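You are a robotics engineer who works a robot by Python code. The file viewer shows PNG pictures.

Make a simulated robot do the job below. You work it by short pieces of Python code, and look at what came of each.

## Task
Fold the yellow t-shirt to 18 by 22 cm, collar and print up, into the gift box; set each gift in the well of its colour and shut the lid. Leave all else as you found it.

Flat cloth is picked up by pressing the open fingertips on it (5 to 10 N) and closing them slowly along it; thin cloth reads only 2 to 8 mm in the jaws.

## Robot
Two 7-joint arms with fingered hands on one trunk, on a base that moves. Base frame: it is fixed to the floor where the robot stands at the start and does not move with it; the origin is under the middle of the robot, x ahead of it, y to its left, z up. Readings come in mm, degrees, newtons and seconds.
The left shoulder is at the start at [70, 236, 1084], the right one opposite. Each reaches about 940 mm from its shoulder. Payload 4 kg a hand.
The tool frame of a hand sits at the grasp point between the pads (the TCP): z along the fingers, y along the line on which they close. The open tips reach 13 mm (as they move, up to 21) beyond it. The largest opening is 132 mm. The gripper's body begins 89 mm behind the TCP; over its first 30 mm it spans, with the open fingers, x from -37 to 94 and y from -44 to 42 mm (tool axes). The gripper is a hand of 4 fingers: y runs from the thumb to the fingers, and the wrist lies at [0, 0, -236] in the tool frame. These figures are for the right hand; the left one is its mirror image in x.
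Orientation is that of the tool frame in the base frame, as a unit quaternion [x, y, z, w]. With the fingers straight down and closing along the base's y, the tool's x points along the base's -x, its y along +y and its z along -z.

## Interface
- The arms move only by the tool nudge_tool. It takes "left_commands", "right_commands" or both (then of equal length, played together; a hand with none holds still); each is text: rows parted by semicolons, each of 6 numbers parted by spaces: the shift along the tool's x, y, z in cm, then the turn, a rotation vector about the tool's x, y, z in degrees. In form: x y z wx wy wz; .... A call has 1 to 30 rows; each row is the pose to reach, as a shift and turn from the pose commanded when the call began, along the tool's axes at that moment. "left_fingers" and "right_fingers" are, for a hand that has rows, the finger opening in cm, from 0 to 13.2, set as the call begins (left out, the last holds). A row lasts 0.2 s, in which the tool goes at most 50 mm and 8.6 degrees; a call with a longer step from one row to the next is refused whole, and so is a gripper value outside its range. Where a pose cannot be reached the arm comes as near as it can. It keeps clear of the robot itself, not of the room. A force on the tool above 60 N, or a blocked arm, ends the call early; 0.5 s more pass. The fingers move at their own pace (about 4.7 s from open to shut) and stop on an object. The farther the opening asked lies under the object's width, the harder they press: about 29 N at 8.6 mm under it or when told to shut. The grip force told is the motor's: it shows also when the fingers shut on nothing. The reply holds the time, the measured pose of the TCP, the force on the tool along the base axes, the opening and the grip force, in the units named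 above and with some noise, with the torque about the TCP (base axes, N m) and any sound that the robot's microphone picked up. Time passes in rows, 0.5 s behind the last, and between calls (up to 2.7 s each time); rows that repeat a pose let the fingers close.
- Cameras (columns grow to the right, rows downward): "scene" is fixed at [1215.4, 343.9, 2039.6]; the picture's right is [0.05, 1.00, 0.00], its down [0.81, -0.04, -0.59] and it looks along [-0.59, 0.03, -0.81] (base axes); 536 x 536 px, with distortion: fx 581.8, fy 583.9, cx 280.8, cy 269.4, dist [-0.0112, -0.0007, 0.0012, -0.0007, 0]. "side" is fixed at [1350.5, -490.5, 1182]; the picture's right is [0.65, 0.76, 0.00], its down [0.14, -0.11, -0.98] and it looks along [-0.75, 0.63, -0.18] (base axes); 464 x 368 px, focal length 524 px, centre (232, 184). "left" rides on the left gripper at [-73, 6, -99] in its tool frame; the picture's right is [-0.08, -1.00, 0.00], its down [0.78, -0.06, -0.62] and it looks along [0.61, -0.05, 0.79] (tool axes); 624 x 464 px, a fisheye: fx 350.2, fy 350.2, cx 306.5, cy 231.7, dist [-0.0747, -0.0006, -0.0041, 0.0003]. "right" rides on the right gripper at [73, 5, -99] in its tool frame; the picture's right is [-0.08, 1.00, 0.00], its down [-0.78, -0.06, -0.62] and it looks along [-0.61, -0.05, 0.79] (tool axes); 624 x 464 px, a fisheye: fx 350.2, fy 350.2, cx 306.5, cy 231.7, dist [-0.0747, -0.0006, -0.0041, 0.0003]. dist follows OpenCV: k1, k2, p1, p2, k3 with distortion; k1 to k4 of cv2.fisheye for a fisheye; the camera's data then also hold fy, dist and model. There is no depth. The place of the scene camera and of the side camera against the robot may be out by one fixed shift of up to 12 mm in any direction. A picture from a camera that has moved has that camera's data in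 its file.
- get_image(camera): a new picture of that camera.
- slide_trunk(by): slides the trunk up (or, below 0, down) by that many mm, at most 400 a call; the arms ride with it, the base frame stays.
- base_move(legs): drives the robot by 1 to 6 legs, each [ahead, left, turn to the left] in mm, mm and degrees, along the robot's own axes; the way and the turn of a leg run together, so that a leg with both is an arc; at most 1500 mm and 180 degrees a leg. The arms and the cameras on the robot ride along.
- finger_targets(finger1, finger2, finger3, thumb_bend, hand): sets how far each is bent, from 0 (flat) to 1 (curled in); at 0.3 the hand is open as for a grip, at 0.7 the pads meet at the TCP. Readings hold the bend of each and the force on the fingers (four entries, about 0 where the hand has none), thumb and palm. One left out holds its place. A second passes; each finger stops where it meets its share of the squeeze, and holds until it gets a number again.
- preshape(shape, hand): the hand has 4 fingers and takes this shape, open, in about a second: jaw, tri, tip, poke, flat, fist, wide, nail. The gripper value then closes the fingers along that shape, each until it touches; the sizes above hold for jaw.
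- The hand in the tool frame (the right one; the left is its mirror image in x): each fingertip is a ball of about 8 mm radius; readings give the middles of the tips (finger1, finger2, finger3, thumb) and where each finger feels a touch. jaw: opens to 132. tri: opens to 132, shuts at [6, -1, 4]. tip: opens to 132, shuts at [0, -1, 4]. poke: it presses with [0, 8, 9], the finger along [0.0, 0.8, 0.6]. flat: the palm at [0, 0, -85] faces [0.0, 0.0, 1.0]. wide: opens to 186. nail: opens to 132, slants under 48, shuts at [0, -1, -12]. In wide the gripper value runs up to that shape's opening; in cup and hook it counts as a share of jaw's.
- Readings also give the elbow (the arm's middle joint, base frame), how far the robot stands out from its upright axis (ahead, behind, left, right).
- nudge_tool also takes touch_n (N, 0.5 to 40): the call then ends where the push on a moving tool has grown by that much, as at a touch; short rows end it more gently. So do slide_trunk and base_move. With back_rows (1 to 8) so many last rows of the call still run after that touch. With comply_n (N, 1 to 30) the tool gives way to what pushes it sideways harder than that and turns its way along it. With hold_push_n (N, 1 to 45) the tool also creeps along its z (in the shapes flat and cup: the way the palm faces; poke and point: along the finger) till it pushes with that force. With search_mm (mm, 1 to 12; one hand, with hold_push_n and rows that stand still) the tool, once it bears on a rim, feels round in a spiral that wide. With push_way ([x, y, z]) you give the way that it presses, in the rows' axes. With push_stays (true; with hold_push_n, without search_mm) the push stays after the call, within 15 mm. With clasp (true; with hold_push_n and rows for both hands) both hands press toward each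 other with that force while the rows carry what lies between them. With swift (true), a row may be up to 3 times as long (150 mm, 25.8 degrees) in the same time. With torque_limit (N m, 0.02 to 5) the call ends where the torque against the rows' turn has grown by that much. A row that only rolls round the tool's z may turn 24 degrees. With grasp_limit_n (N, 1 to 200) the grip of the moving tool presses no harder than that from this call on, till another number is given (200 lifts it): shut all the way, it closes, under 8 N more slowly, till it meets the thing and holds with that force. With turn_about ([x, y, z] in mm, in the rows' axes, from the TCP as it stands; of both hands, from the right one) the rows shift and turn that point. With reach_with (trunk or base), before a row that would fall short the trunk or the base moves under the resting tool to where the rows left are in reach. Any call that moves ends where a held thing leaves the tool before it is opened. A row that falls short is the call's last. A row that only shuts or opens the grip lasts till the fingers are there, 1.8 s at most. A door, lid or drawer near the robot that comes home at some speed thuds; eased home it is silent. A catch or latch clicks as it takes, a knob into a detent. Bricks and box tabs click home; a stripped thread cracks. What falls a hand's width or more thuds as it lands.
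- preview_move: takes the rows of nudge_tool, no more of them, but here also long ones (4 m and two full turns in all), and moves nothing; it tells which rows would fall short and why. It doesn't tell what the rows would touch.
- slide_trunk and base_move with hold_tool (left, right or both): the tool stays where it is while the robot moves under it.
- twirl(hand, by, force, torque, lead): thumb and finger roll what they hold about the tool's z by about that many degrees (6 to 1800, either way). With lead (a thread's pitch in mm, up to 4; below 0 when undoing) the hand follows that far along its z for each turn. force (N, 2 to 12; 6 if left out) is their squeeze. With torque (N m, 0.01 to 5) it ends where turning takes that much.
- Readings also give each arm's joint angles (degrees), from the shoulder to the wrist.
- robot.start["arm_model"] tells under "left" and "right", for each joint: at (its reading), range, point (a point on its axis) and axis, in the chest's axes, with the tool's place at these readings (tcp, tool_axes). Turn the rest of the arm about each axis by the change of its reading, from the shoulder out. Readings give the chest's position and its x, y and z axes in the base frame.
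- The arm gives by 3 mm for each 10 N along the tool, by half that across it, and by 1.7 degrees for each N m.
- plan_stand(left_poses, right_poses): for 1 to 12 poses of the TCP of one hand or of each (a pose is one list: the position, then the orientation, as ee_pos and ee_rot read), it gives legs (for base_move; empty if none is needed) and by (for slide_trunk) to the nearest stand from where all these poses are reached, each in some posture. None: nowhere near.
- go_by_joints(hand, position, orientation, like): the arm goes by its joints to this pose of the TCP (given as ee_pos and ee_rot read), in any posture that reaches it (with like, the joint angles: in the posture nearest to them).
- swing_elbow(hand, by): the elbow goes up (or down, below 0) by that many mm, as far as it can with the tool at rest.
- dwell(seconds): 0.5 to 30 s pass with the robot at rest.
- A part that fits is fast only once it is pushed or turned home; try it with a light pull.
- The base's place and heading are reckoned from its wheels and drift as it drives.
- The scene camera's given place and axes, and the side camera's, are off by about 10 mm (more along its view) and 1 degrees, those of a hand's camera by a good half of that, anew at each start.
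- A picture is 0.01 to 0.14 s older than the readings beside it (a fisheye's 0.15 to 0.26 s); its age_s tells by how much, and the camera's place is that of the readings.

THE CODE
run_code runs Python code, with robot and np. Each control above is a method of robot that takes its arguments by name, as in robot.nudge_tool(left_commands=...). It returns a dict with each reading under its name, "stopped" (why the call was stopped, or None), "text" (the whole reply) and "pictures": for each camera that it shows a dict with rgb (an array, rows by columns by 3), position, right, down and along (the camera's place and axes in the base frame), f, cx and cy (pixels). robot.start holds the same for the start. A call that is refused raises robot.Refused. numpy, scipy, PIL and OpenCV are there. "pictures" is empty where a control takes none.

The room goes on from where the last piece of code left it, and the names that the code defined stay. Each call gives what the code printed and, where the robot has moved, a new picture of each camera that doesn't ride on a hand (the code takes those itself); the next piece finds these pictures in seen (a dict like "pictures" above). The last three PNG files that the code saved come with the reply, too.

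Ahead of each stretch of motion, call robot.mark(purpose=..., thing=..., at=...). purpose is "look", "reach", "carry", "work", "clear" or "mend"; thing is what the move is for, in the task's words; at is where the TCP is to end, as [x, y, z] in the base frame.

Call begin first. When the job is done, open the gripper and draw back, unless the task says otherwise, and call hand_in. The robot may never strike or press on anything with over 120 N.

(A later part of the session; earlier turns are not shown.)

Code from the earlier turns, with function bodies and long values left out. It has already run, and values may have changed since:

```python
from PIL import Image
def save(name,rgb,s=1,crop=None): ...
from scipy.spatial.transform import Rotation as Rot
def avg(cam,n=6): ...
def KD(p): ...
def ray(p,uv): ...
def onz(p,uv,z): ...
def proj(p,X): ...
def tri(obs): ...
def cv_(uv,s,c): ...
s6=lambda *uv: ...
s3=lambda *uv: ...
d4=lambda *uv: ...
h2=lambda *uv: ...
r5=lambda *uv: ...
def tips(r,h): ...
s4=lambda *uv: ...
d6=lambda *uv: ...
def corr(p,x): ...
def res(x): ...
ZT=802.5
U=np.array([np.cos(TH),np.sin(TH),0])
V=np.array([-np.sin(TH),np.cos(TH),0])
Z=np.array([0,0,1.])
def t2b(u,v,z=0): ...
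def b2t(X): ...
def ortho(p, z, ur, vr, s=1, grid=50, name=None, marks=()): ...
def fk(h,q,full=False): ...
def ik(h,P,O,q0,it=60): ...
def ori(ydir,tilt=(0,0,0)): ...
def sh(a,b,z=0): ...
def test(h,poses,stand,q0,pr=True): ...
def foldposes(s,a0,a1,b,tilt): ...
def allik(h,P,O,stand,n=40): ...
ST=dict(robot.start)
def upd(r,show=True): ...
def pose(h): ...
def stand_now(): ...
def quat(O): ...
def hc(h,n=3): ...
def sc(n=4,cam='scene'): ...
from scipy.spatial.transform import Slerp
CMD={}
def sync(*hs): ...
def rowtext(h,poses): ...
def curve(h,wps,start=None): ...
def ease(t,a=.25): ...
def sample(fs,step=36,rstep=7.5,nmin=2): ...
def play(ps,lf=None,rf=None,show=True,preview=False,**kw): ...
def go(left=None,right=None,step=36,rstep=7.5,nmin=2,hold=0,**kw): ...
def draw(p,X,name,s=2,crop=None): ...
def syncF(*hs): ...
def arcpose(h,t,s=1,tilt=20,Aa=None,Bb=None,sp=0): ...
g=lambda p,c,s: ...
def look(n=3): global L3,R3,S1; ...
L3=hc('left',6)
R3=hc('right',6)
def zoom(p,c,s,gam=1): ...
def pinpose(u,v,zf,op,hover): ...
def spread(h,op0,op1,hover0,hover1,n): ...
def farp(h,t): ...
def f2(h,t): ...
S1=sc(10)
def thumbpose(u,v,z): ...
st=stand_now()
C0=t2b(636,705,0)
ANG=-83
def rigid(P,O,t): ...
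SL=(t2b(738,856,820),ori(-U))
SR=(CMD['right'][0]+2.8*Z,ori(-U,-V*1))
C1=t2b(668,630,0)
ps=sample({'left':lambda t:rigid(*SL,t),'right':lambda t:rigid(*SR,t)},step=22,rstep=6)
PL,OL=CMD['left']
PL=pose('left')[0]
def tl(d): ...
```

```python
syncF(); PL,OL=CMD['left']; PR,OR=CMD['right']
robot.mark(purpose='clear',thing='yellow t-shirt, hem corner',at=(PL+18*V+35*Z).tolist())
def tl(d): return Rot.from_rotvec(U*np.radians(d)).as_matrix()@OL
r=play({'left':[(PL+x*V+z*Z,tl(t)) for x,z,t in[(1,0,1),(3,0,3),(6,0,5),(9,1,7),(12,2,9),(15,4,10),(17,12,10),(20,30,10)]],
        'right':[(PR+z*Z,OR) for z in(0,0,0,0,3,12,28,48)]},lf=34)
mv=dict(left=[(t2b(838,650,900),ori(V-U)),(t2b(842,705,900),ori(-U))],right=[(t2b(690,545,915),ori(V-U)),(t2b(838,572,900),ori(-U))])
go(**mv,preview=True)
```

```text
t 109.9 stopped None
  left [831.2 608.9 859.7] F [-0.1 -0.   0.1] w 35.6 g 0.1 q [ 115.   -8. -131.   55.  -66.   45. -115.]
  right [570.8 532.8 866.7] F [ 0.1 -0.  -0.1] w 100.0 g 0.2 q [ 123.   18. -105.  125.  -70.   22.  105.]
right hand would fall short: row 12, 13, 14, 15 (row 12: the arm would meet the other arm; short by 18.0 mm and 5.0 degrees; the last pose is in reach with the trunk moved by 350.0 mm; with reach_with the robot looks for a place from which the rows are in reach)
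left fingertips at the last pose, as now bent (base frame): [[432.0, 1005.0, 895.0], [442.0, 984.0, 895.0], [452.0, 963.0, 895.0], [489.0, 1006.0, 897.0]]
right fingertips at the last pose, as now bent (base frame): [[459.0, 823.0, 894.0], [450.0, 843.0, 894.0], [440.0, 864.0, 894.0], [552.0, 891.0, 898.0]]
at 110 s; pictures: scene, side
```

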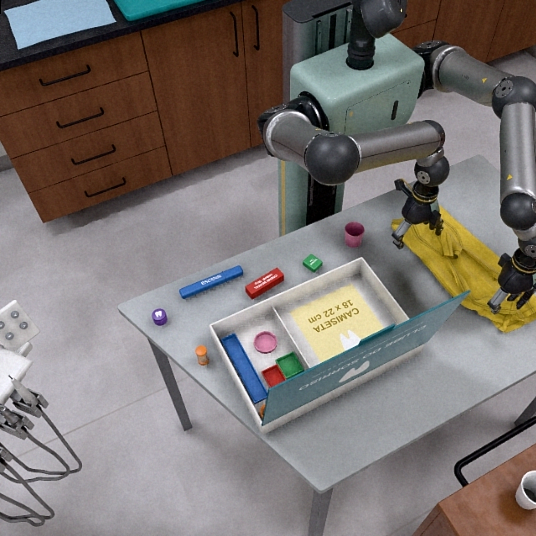

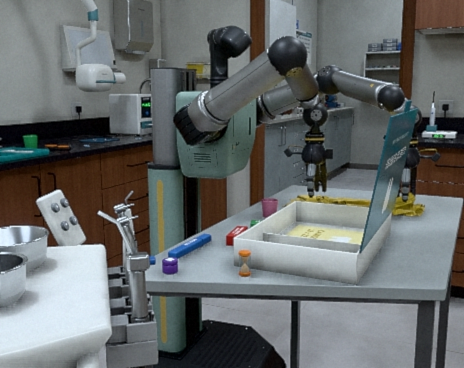

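```python
def pv(left=None,right=None,n=8):
    a={}
    for h,w in(('left',left),('right',right)):
        if w is not None: f=curve(h,w); a[h+'_commands']=rowtext(h,[f((i+1)/n) for i in range(n)])
    t=robot.preview_move(**a)['text']; return ' | '.join(l[:230] for l in t.split('\n') if 'fingertips' not in l)
for sep,lean in[(140,0),(150,0),(160,0),(130,3),(130,5),(120,6),(120,10)]:
    print(sep,lean,pv(left=[(t2b(838,660,880),ori(V-U)),(t2b(845,645+sep/2,820),ori(-U,-U*lean))],right=[(t2b(690,545,915),ori(V-U)),(t2b(845,645-sep/2,820),ori(-U,U*lean))]))
look()
ortho(S1,ZT+4,(380,1000),(400,950),1.8,name='s.png')
a=ortho(L3,ZT+6,(600,930),(500,800),2.2);b=ortho(R3,ZT+6,(420,750),(500,800),2.2)
Image.fromarray(np.hstack([a,b])).save('d.png')
```

```text
140 0 every row is in reach
150 0 every row is in reach
160 0 every row is in reach
130 3 every row is in reach
130 5 every row is in reach
120 6 every row is in reach
120 10 every row is in reach
at 110 s; pictures: scene, side, l.png, s.png, d.png
```

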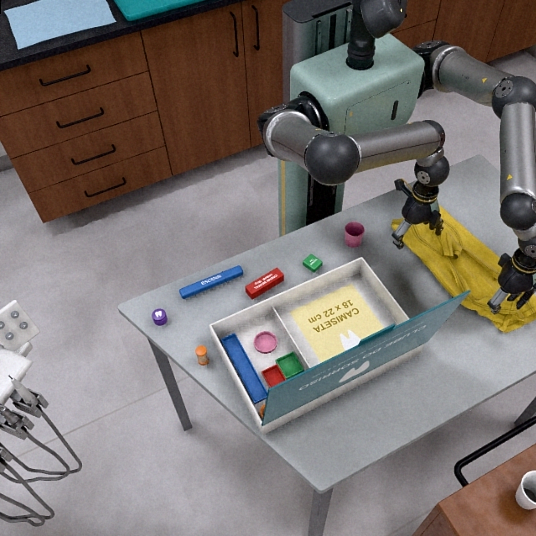

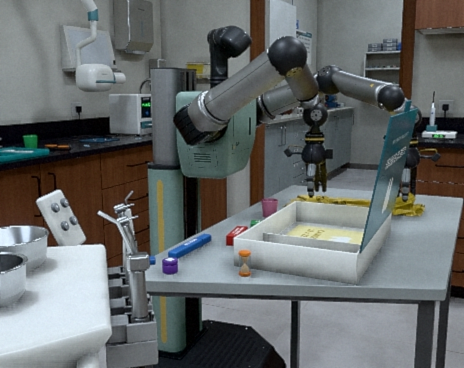

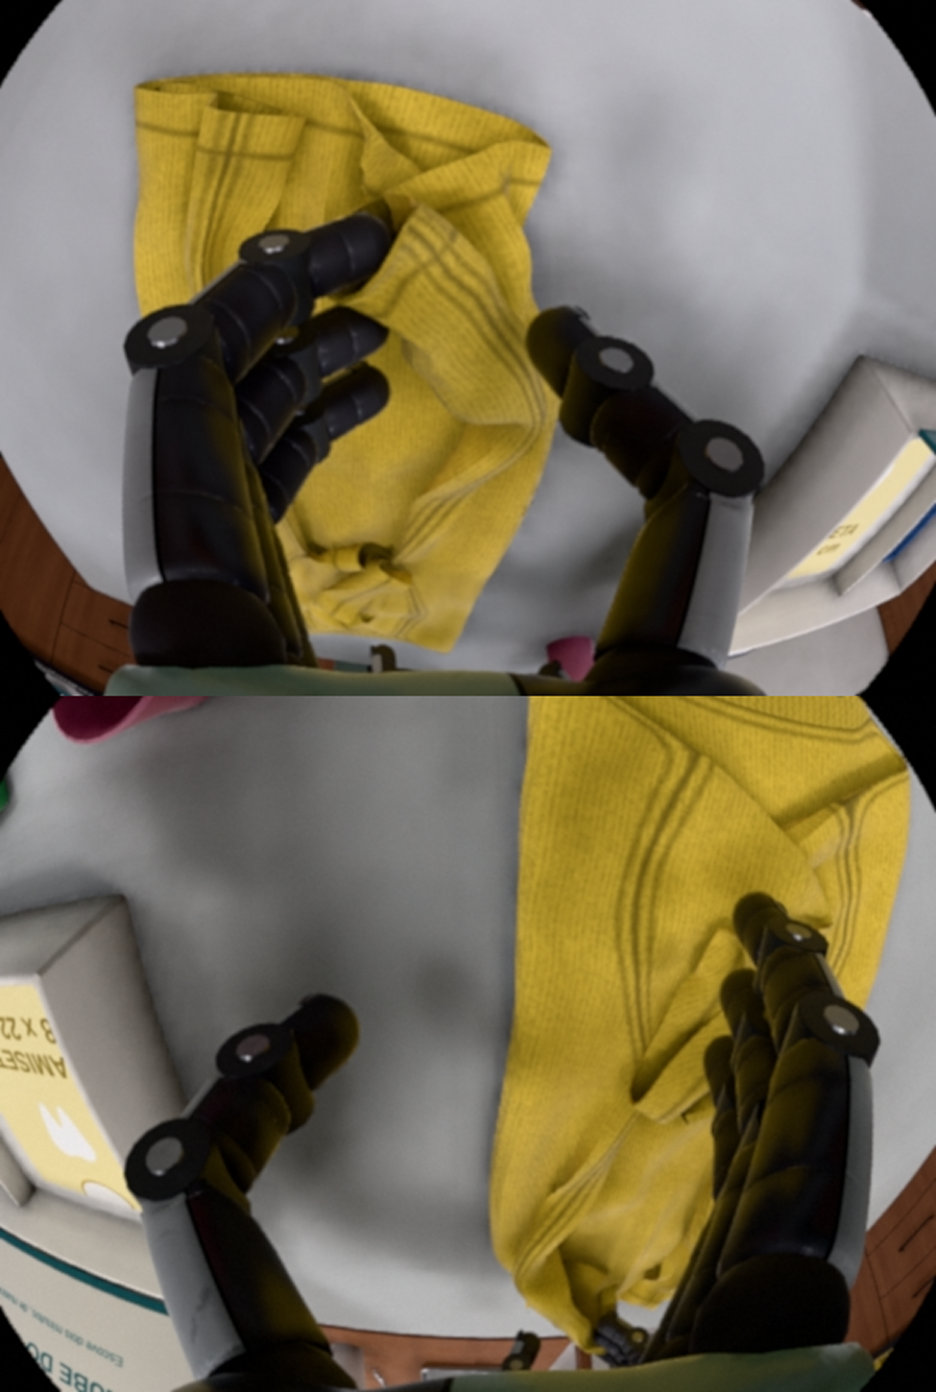

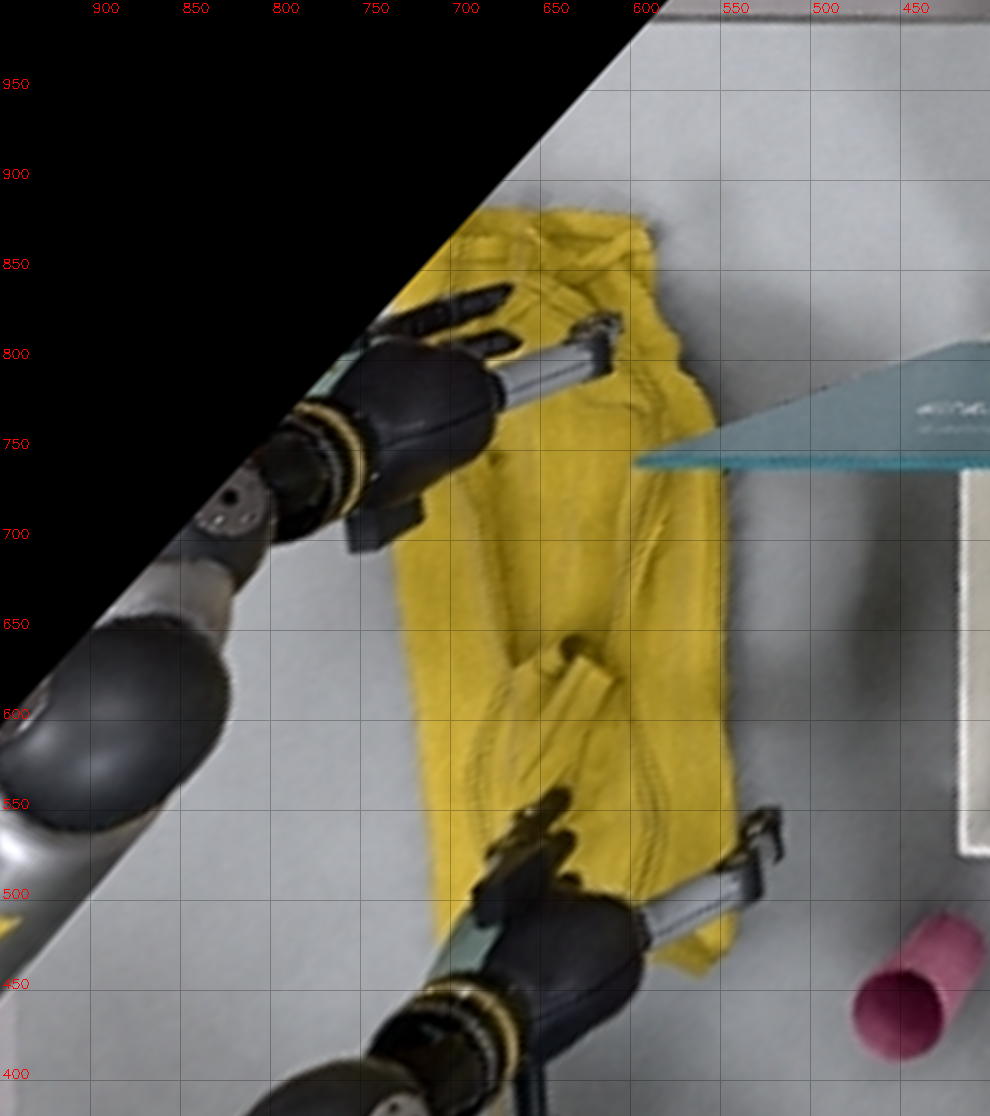

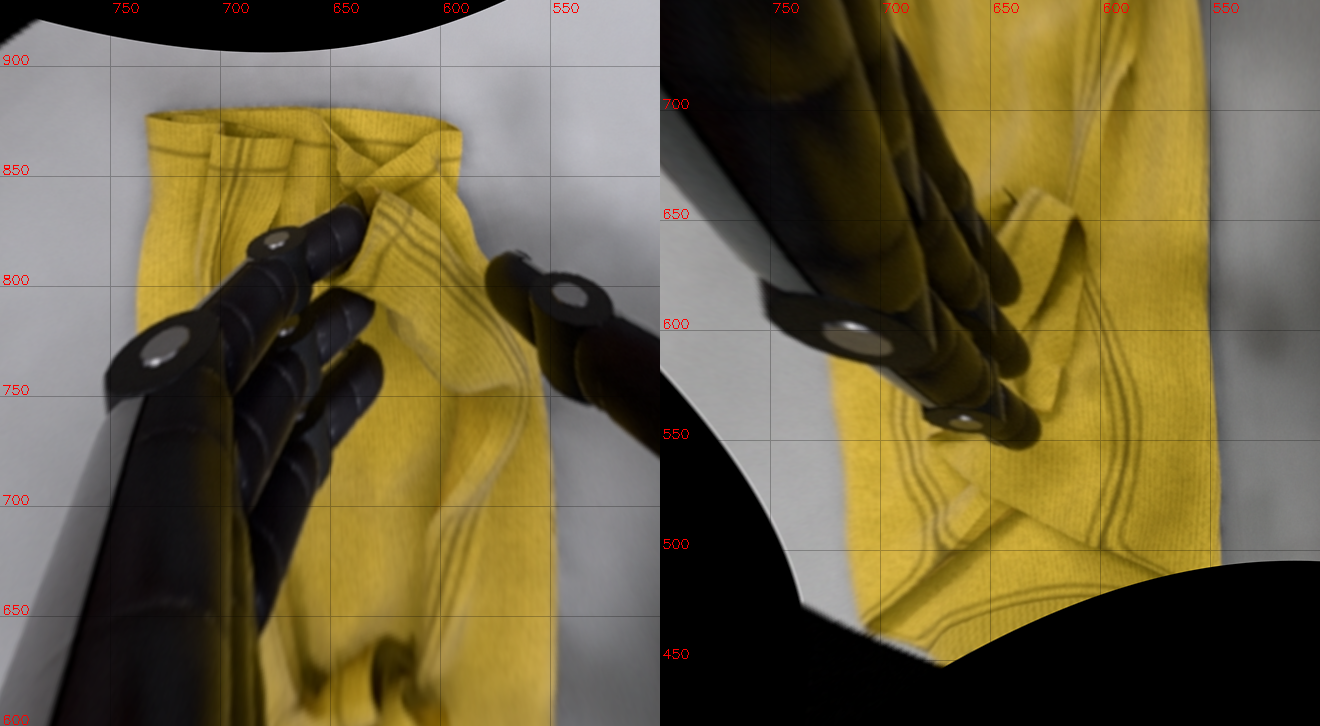

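```python
PL,OL=CMD['left']
robot.mark(purpose='clear',thing='yellow t-shirt, hem corner',at=t2b(832,635,880).tolist())
r=go(left=[(t2b(832,632,878),OL)],step=10)
look()
```

```text
t 111.8 stopped None
  left [831.9 632.5 877.7] F [ 0.  -0.2  0. ] w 35.2 g 0.1 q [ 117.   -5. -132.   57.  -66.   46. -116.]
  right [570.8 532.9 866.7] F [ 0.1 -0.   0. ] w 100.0 g 0.1 q [ 123.   18. -105.  125.  -70.   22.  105.]
at 112 s; pictures: scene, side, l.png
```

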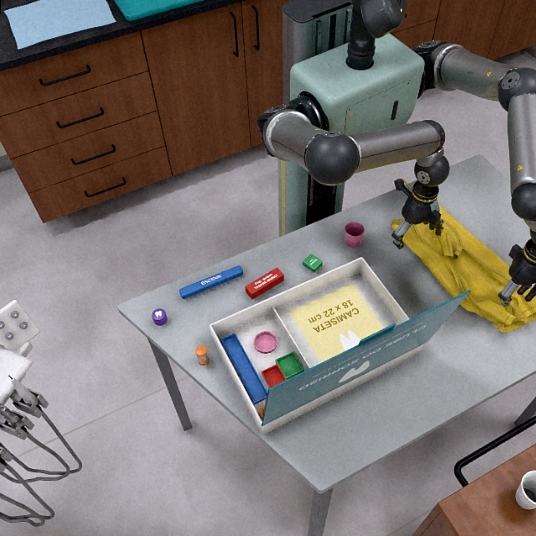

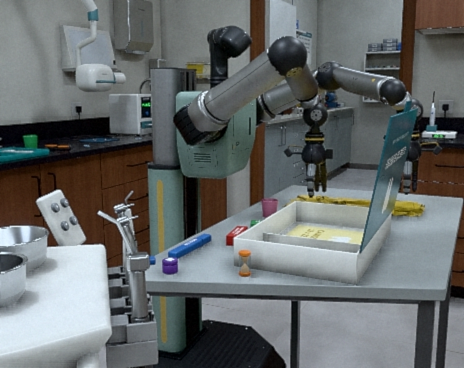

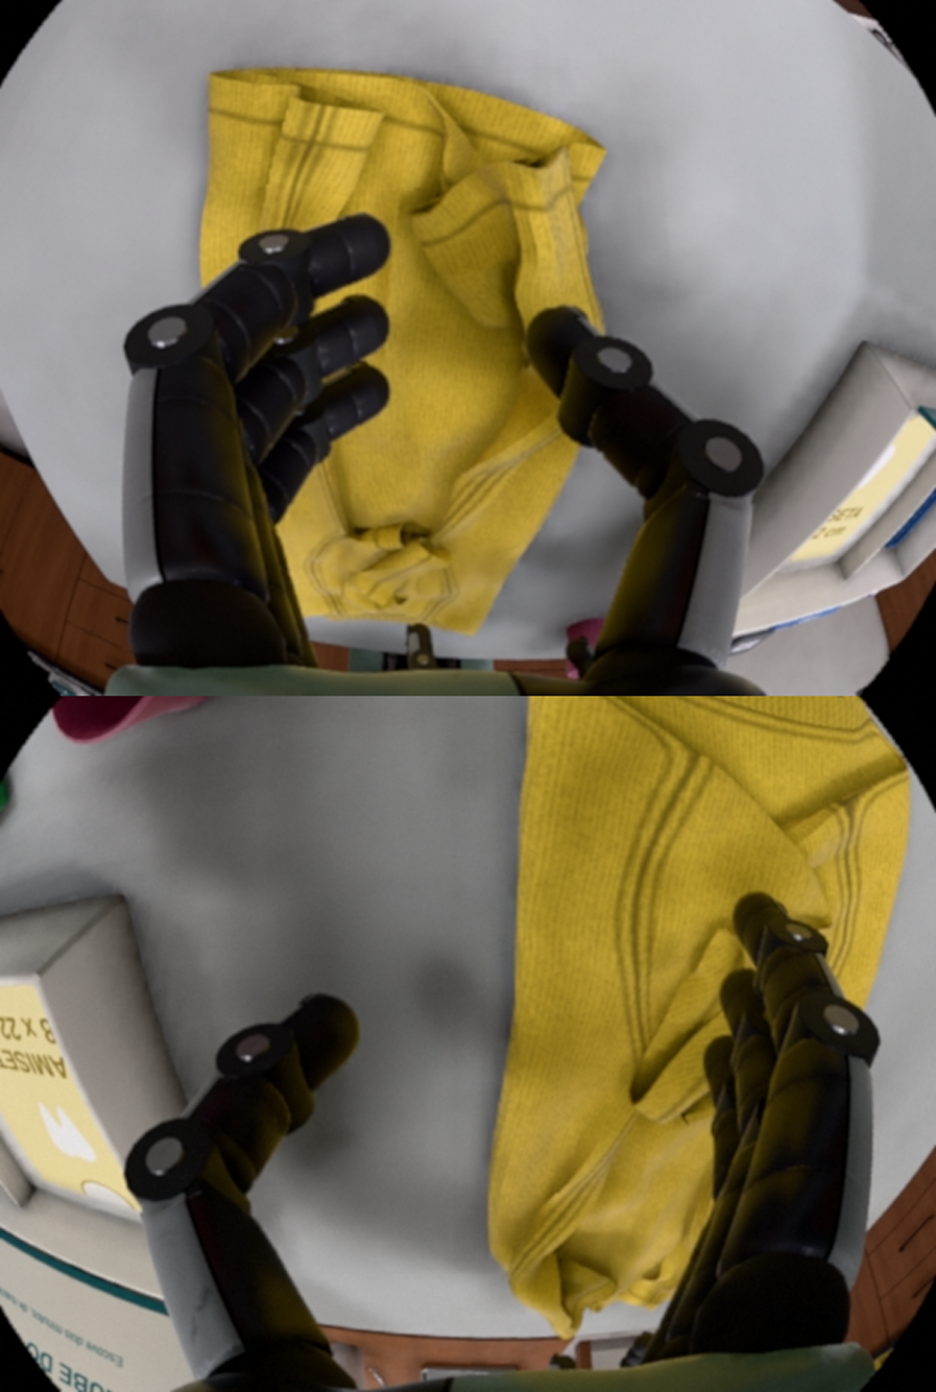

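```python
SA=np.radians(4.9); DD=np.cos(SA)*U+np.sin(SA)*V; EE=-np.sin(SA)*U+np.cos(SA)*V
OLh=ori(-DD,-DD*7); ORh=ori(-DD,DD*7)
mv=dict(left=[(t2b(836,675,885),ori(V-U)),(t2b(838,709,862),OLh)],right=[(t2b(690,560,905),ori(V-U)),(t2b(800,585,885),ori(-U+.15*V,DD*7)),(t2b(838,598,866),ORh)])
go(**mv,preview=True)
robot.mark(purpose='reach',thing='yellow t-shirt, hem',at=t2b(840,598,820).tolist())
for h in('left','right'):
    r=upd(robot.preshape(shape='tip',hand=h),False); print(ST[h+'_fingertips'],ST[h+'_width'])
go(**mv,preview=True);
```

```text
every row is in reach
left fingertips at the last pose, as now bent (base frame): [[427.0, 1004.0, 855.0], [438.0, 984.0, 857.0], [449.0, 964.0, 860.0], [483.0, 1010.0, 859.0]]
right fingertips at the last pose, as now bent (base frame): [[453.0, 842.0, 857.0], [441.0, 862.0, 860.0], [430.0, 881.0, 862.0], [539.0, 918.0, 864.0]]
[[-22.9, 95.8, -7.3], [0.1, 72.3, 4.3], [23.0, 96.7, -5.8], [-0.9, -70.9, 5.0]] 130.4
[[23.7, 99.3, -8.2], [0.5, 74.3, 5.3], [-23.5, 99.6, -9.5], [0.7, -72.3, 5.3]] 130.4
every row is in reach
left fingertips at the last pose, as now bent (base frame): [[358.0, 966.0, 872.0], [395.0, 959.0, 857.0], [381.0, 927.0, 877.0], [525.0, 1034.0, 859.0]]
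right fingertips at the last pose, as now bent (base frame): [[432.0, 828.0, 871.0], [441.0, 862.0, 860.0], [408.0, 867.0, 877.0], [568.0, 935.0, 860.0]]
at 114 s; pictures: scene, side
```

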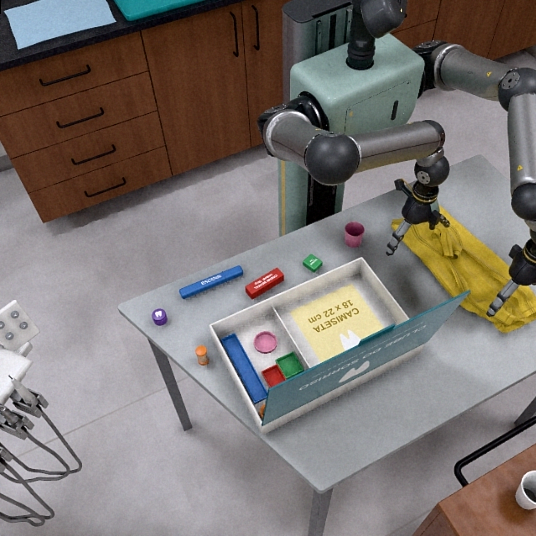

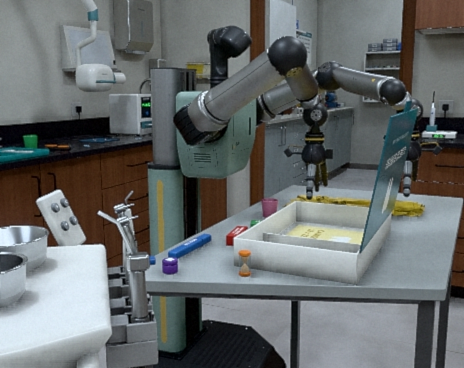

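```python
r=go(**mv,lf=38,rf=38,nmin=17)
for h in('left','right'): print(ST[h+'_fingertips'])
look()
ortho(S1,ZT+4,(380,1000),(400,950),1.8,name='s.png')
a=ortho(L3,ZT+5,(700,930),(540,780),2.7,grid=25);b=ortho(R3,ZT+5,(700,930),(520,760),2.7,grid=25)
Image.fromarray(np.hstack([a,b])).save('d.png')
```

```text
t 118.2 stopped None
  left [837.4 709.3 862.4] F [ 0.  -0.1  0. ] w 38.8 g 0.1 q [ 111.   10. -119.   59.  -74.   35.  -42.]
  right [837.7 600.9 864.7] F [ 0.4  0.4 -0.4] w 38.4 g 0.1 q [ 117.   -3. -132.   59.  -57.   47.  -21.]
[[-22.5, 102.4, -11.5], [-0.4, 26.3, 4.7], [23.2, 101.8, -12.0], [-0.1, -29.4, 2.4]]
[[23.8, 102.0, -11.9], [0.9, 27.1, 5.4], [-23.0, 103.6, -13.1], [0.4, -29.3, 3.1]]
at 118 s; pictures: scene, side, l.png, s.png, d.png
```

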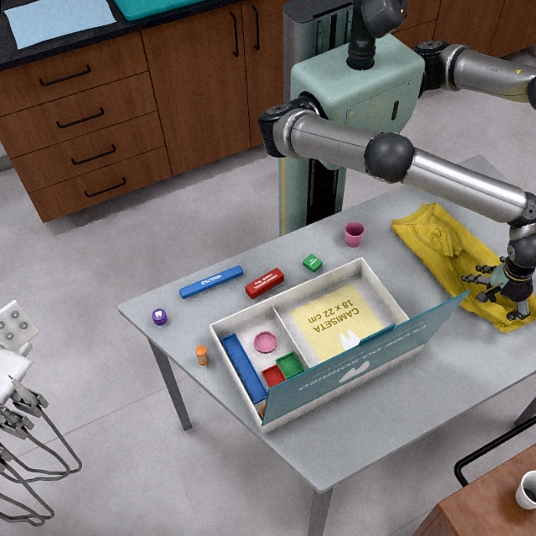

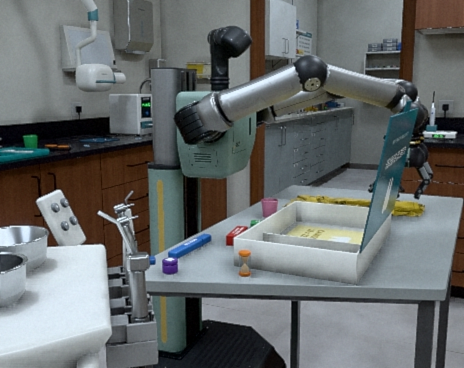

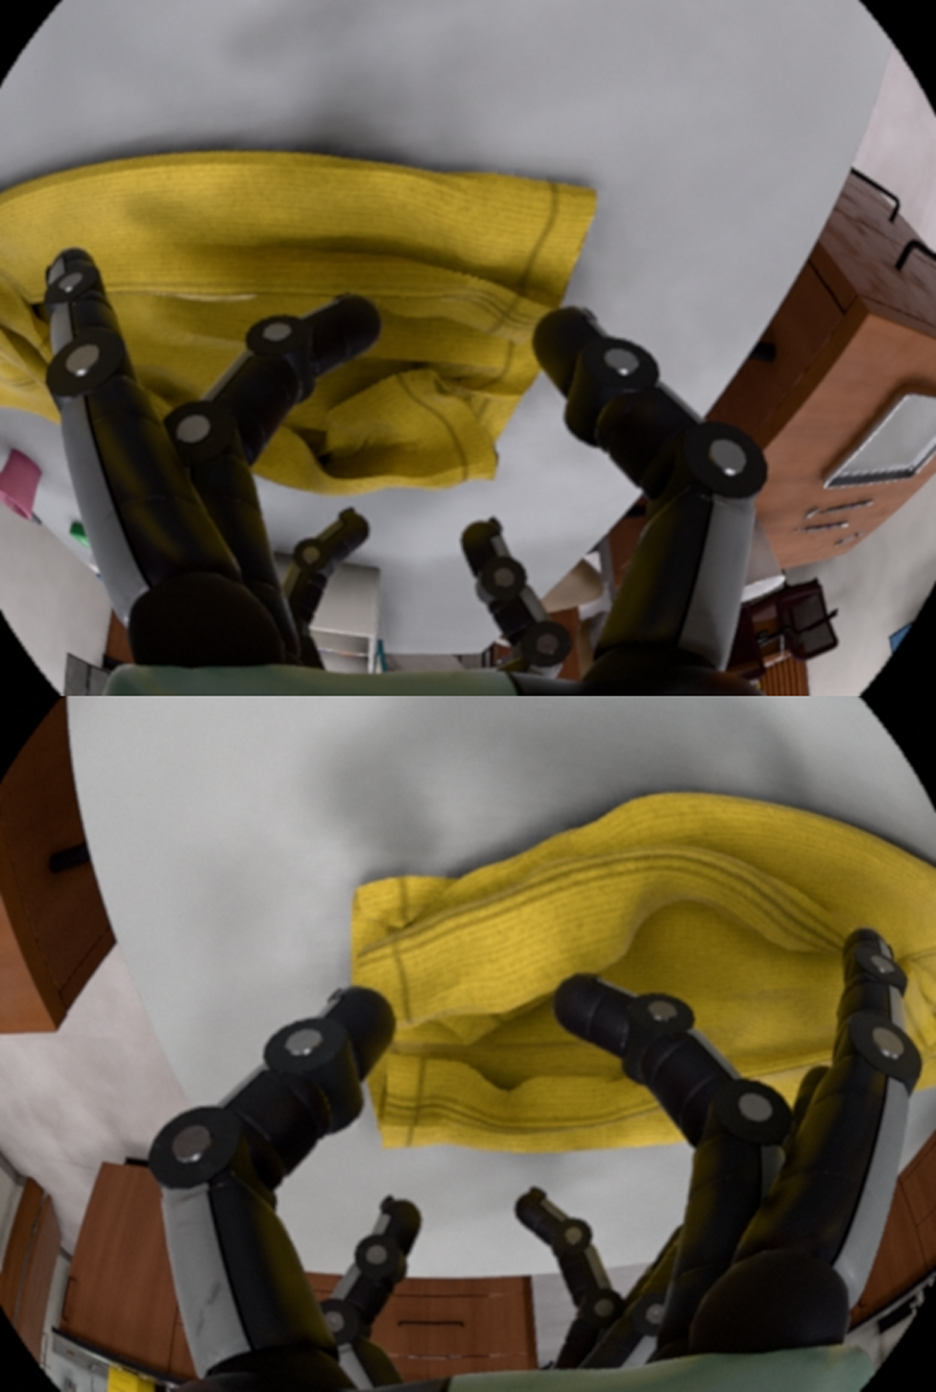

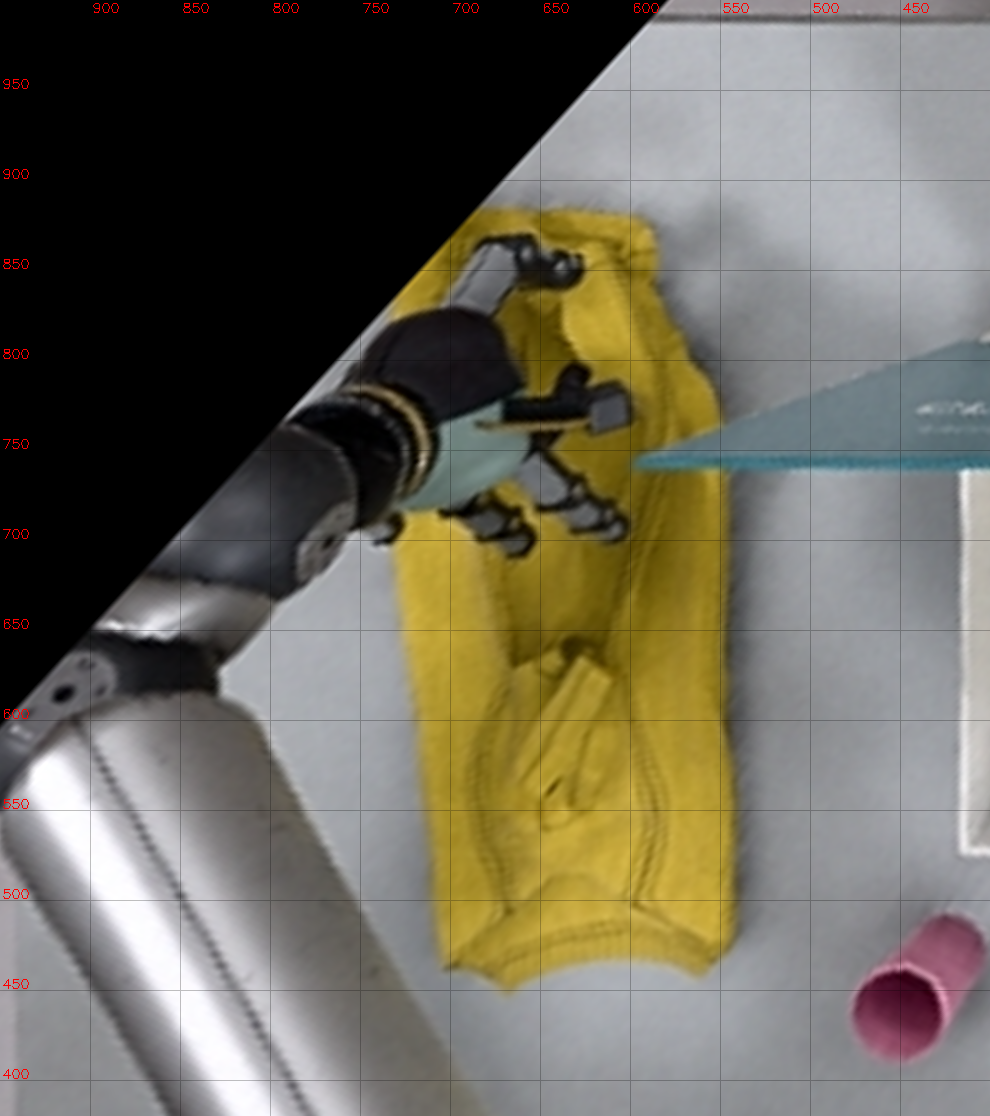

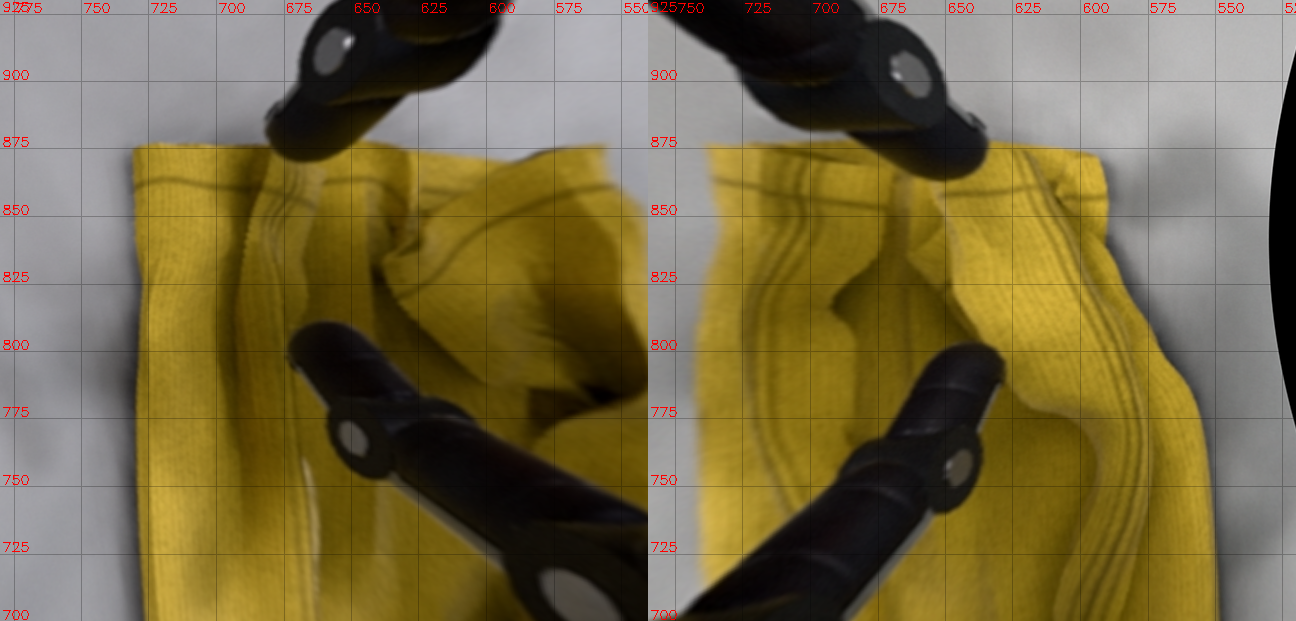

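```python
r=go(left=[(t2b(838,711,824),OLh)],right=[(t2b(837,599,850),ORh),(t2b(836,607,825),ORh)],step=12,nmin=5)
r=play({h:[CMD[h]]*7 for h in('left','right')},hold_push_n=8); syncF()
La=hc('left');Ra=hc('right')
robot.mark(purpose='work',thing='yellow t-shirt, pinch hem',at=CMD['right'][0].tolist())
r=play({h:[CMD[h]]*8 for h in('left','right')},lf=0,rf=0,hold_push_n=8); syncF()
for h in('left','right'): print(ST[h+'_fingertips'],r.get(h+'_touch'))
look()
ortho(S1,ZT+4,(380,1000),(400,950),1.8,name='s.png')
Image.fromarray(np.vstack([np.hstack([zoom(p,(190,90,430,340),2.2,.7) for p in pp]) for pp in((La,Ra),(L3,R3))])).save('d.png')
```

```text
t 119.7 stopped None
  left [837.4 711.  824.3] F [0.  0.  0.2] w 38.8 g 0.0 q [ 108.   12. -119.   61.  -70.   31.  -40.]
  right [835.7 608.9 824. ] F [ 0.6 -0.2 -0.5] w 38.4 g 0.1 q [ 111.   -4. -129.   58.  -58.   42.  -22.]
t 121.6 stopped None
  left [837.8 710.6 818.3] F [0.4 0.7 8.4] w 37.2 g 0.0 q [ 107.   12. -119.   60.  -70.   31.  -40.]
  right [834.9 609.8 815.6] F [ 0.9 -0.9  7.8] w 38.0 g 0.0 q [ 110.   -4. -129.   57.  -58.   41.  -23.]
t 125.9 stopped None
  left [837.8 709.6 817.7] F [0.  0.3 7.7] w 3.6 g 29.5 q [ 107.   12. -119.   60.  -70.   31.  -40.]
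  right [835.2 610.8 814.1] F [ 0.6 -0.5  7.8] w 7.2 g 28.2 q [ 110.   -4. -130.   57.  -58.   42.  -23.]
[[-22.7, 79.8, 2.3], [0.2, 12.2, 3.9], [23.1, 77.8, 3.9], [0.5, -7.0, 3.1]] None
[[23.3, 80.5, 2.3], [-0.1, 15.1, 2.9], [-21.9, 80.9, 3.6], [-0.2, -5.2, 2.4]] None
at 127 s; pictures: scene, side, l.png, s.png, d.png
```

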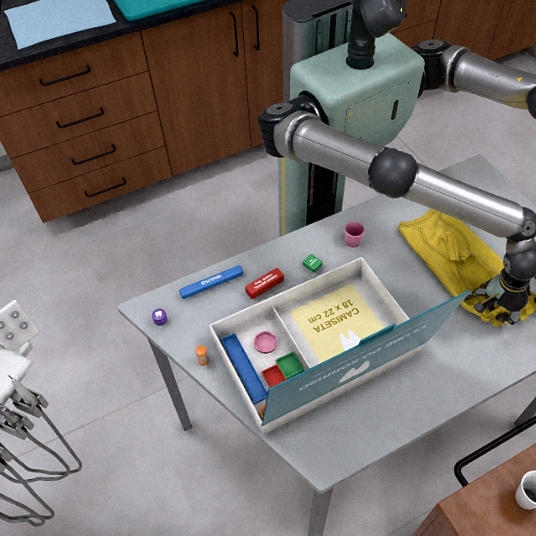

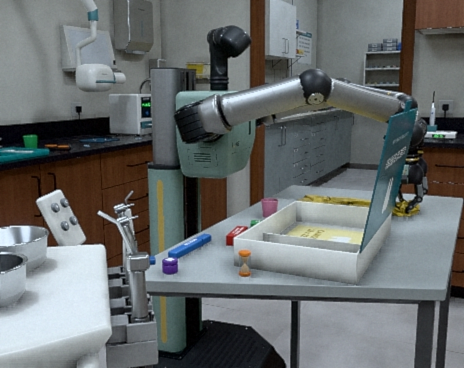

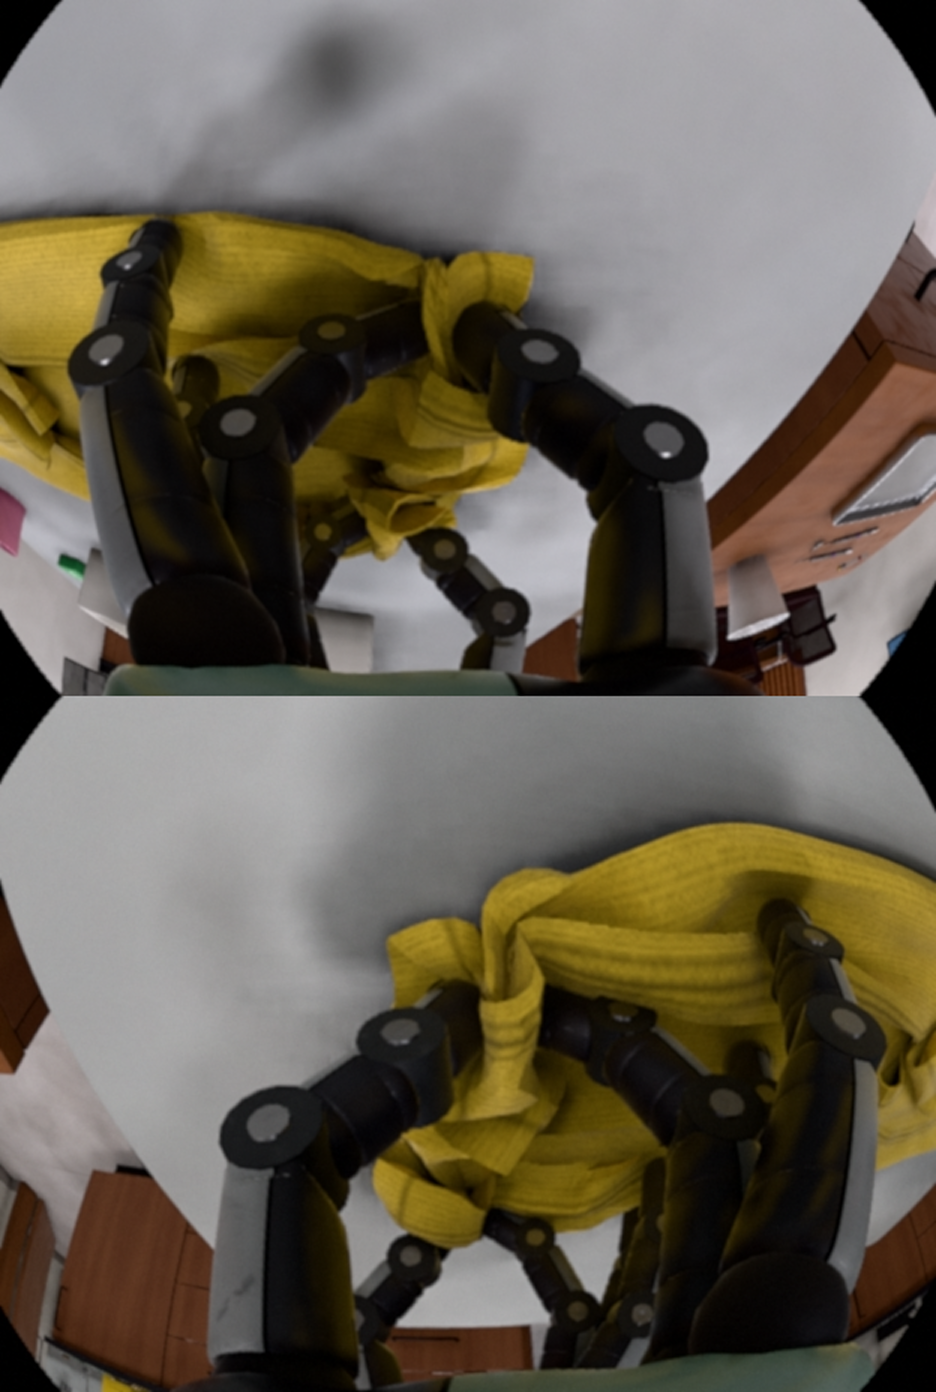

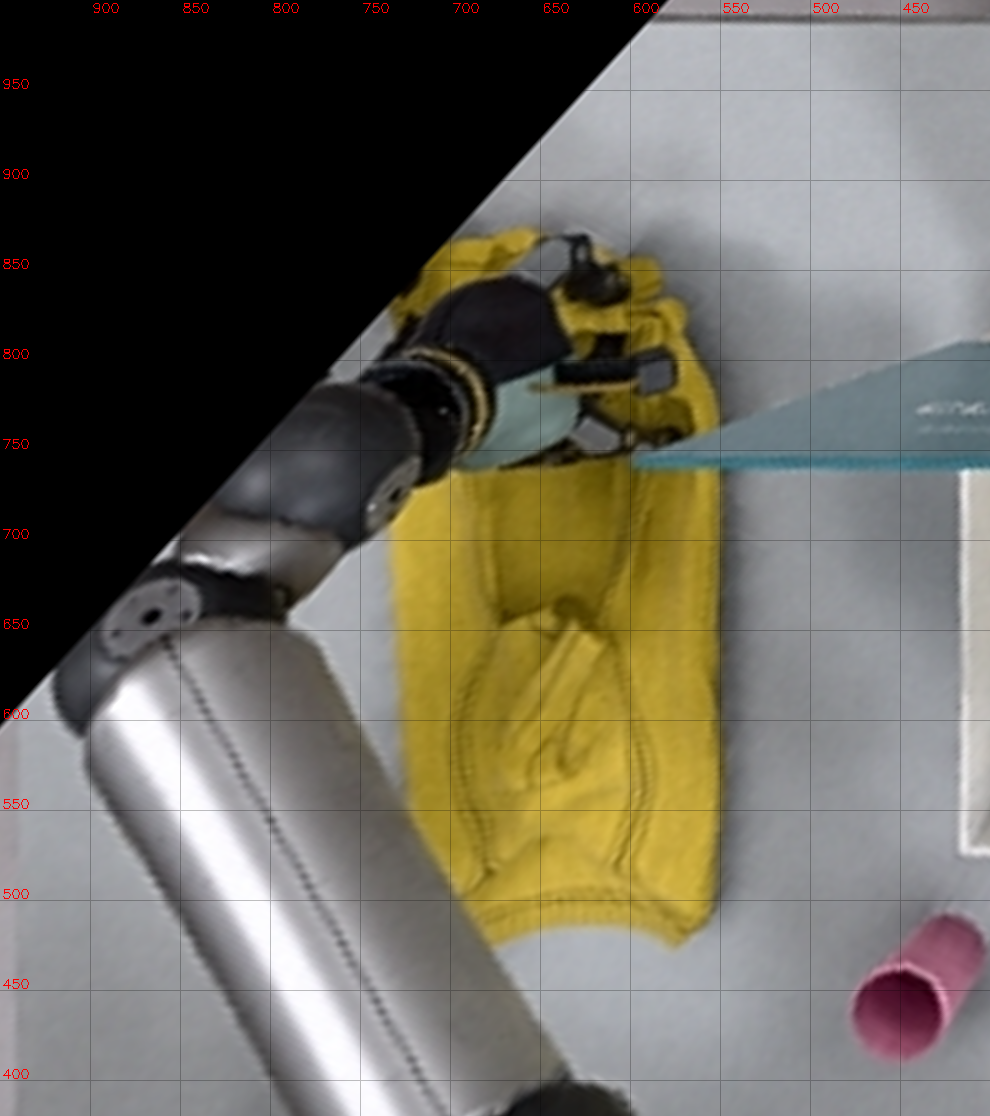

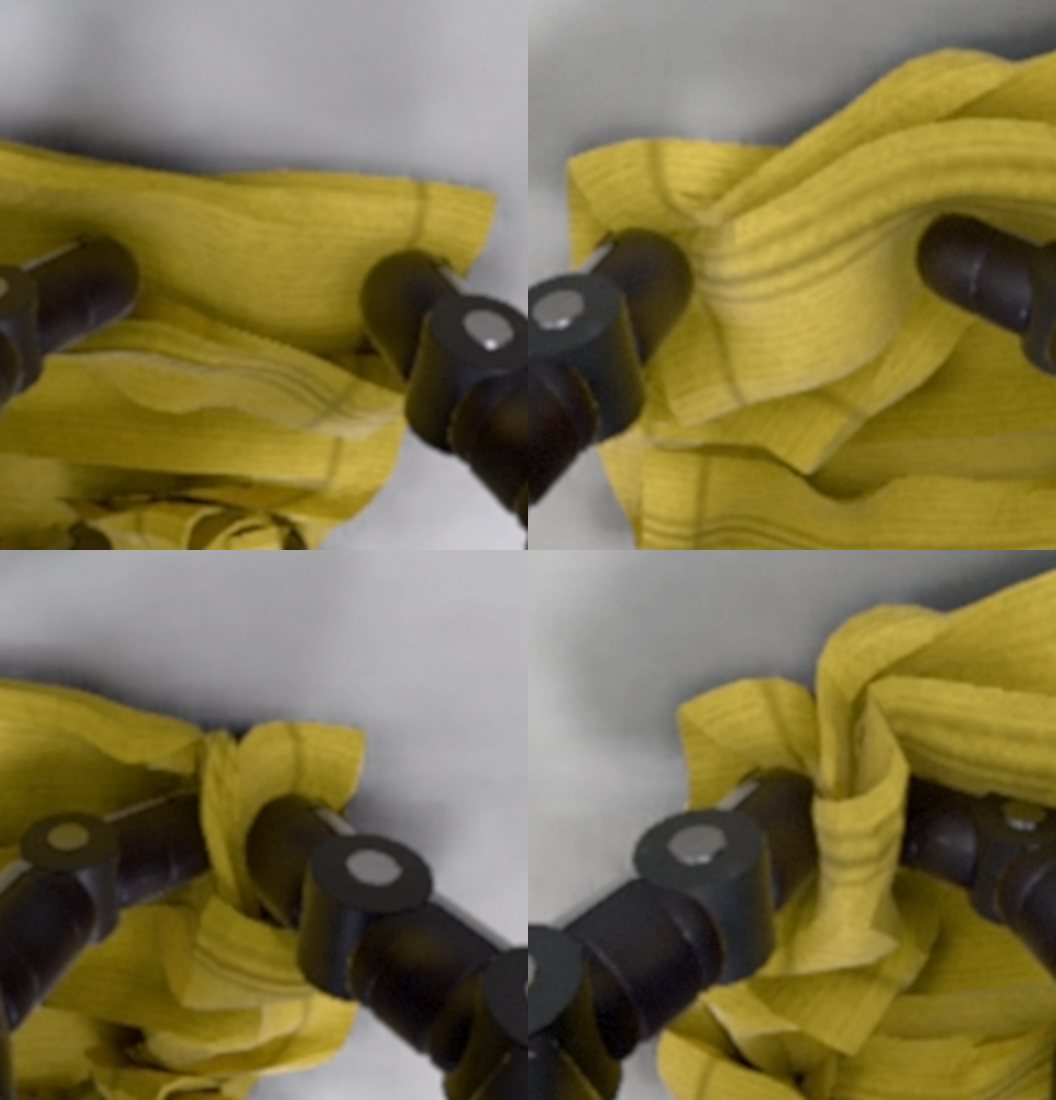

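```python
G0={h:pose(h)[0] for h in('left','right')}; GO={h:pose(h)[1] for h in G0}
OE={'left':ori(-U,-U*7),'right':ori(-U,U*7)}
END={'left':(t2b(580,690,ZT+45),122),'right':(t2b(580,586,ZT+45),122)}
def hemp(h,t):
    E,H=END[h]; P=G0[h]+(E-G0[h])*t; zb=(G0[h][2] if t<.5 else E[2])
    P[2]=zb+(ZT+H-zb)*np.sin(np.pi*t)
    return P,Slerp([0,1],Rot.from_matrix([GO[h],OE[h]]))(min(t,1)).as_matrix()
ps=sample({h:(lambda t,h=h:hemp(h,t)) for h in G0},step=22)
pr=play(ps,preview=True)
if 'every row' in pr['text']:
    robot.mark(purpose='work',thing='yellow t-shirt, fold hem up to the collar',at=END['right'][0].tolist())
    r=play(ps)
    look()
    ortho(S1,ZT+4,(380,900),(400,950),1.8,name='s.png')
    Image.fromarray(zoom(sc(8,'side'),(270,150,400,235),9)).save('d.png')
```

```text
every row is in reach
left fingertips at the last pose, as now bent (base frame): [[152.0, 857.0, 840.0], [223.0, 865.0, 842.0], [173.0, 816.0, 845.0], [240.0, 873.0, 843.0]]
right fingertips at the last pose, as now bent (base frame): [[214.0, 722.0, 839.0], [265.0, 770.0, 841.0], [198.0, 765.0, 843.0], [283.0, 779.0, 841.0]]
t 131.7 stopped None
  left [579.6 690.4 846.6] F [0.2 0.1 0.2] w 3.6 g 28.8 q [ 122.   36. -112.  129.  -65.   18.   -2.]
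  right [579.7 585.7 843.9] F [ 1.1 -0.1 -0.1] w 7.2 g 29.1 q [ 118.   17. -106.  122.  -62.   16.   22.]
at 134 s; pictures: scene, side, l.png, s.png, d.png
```

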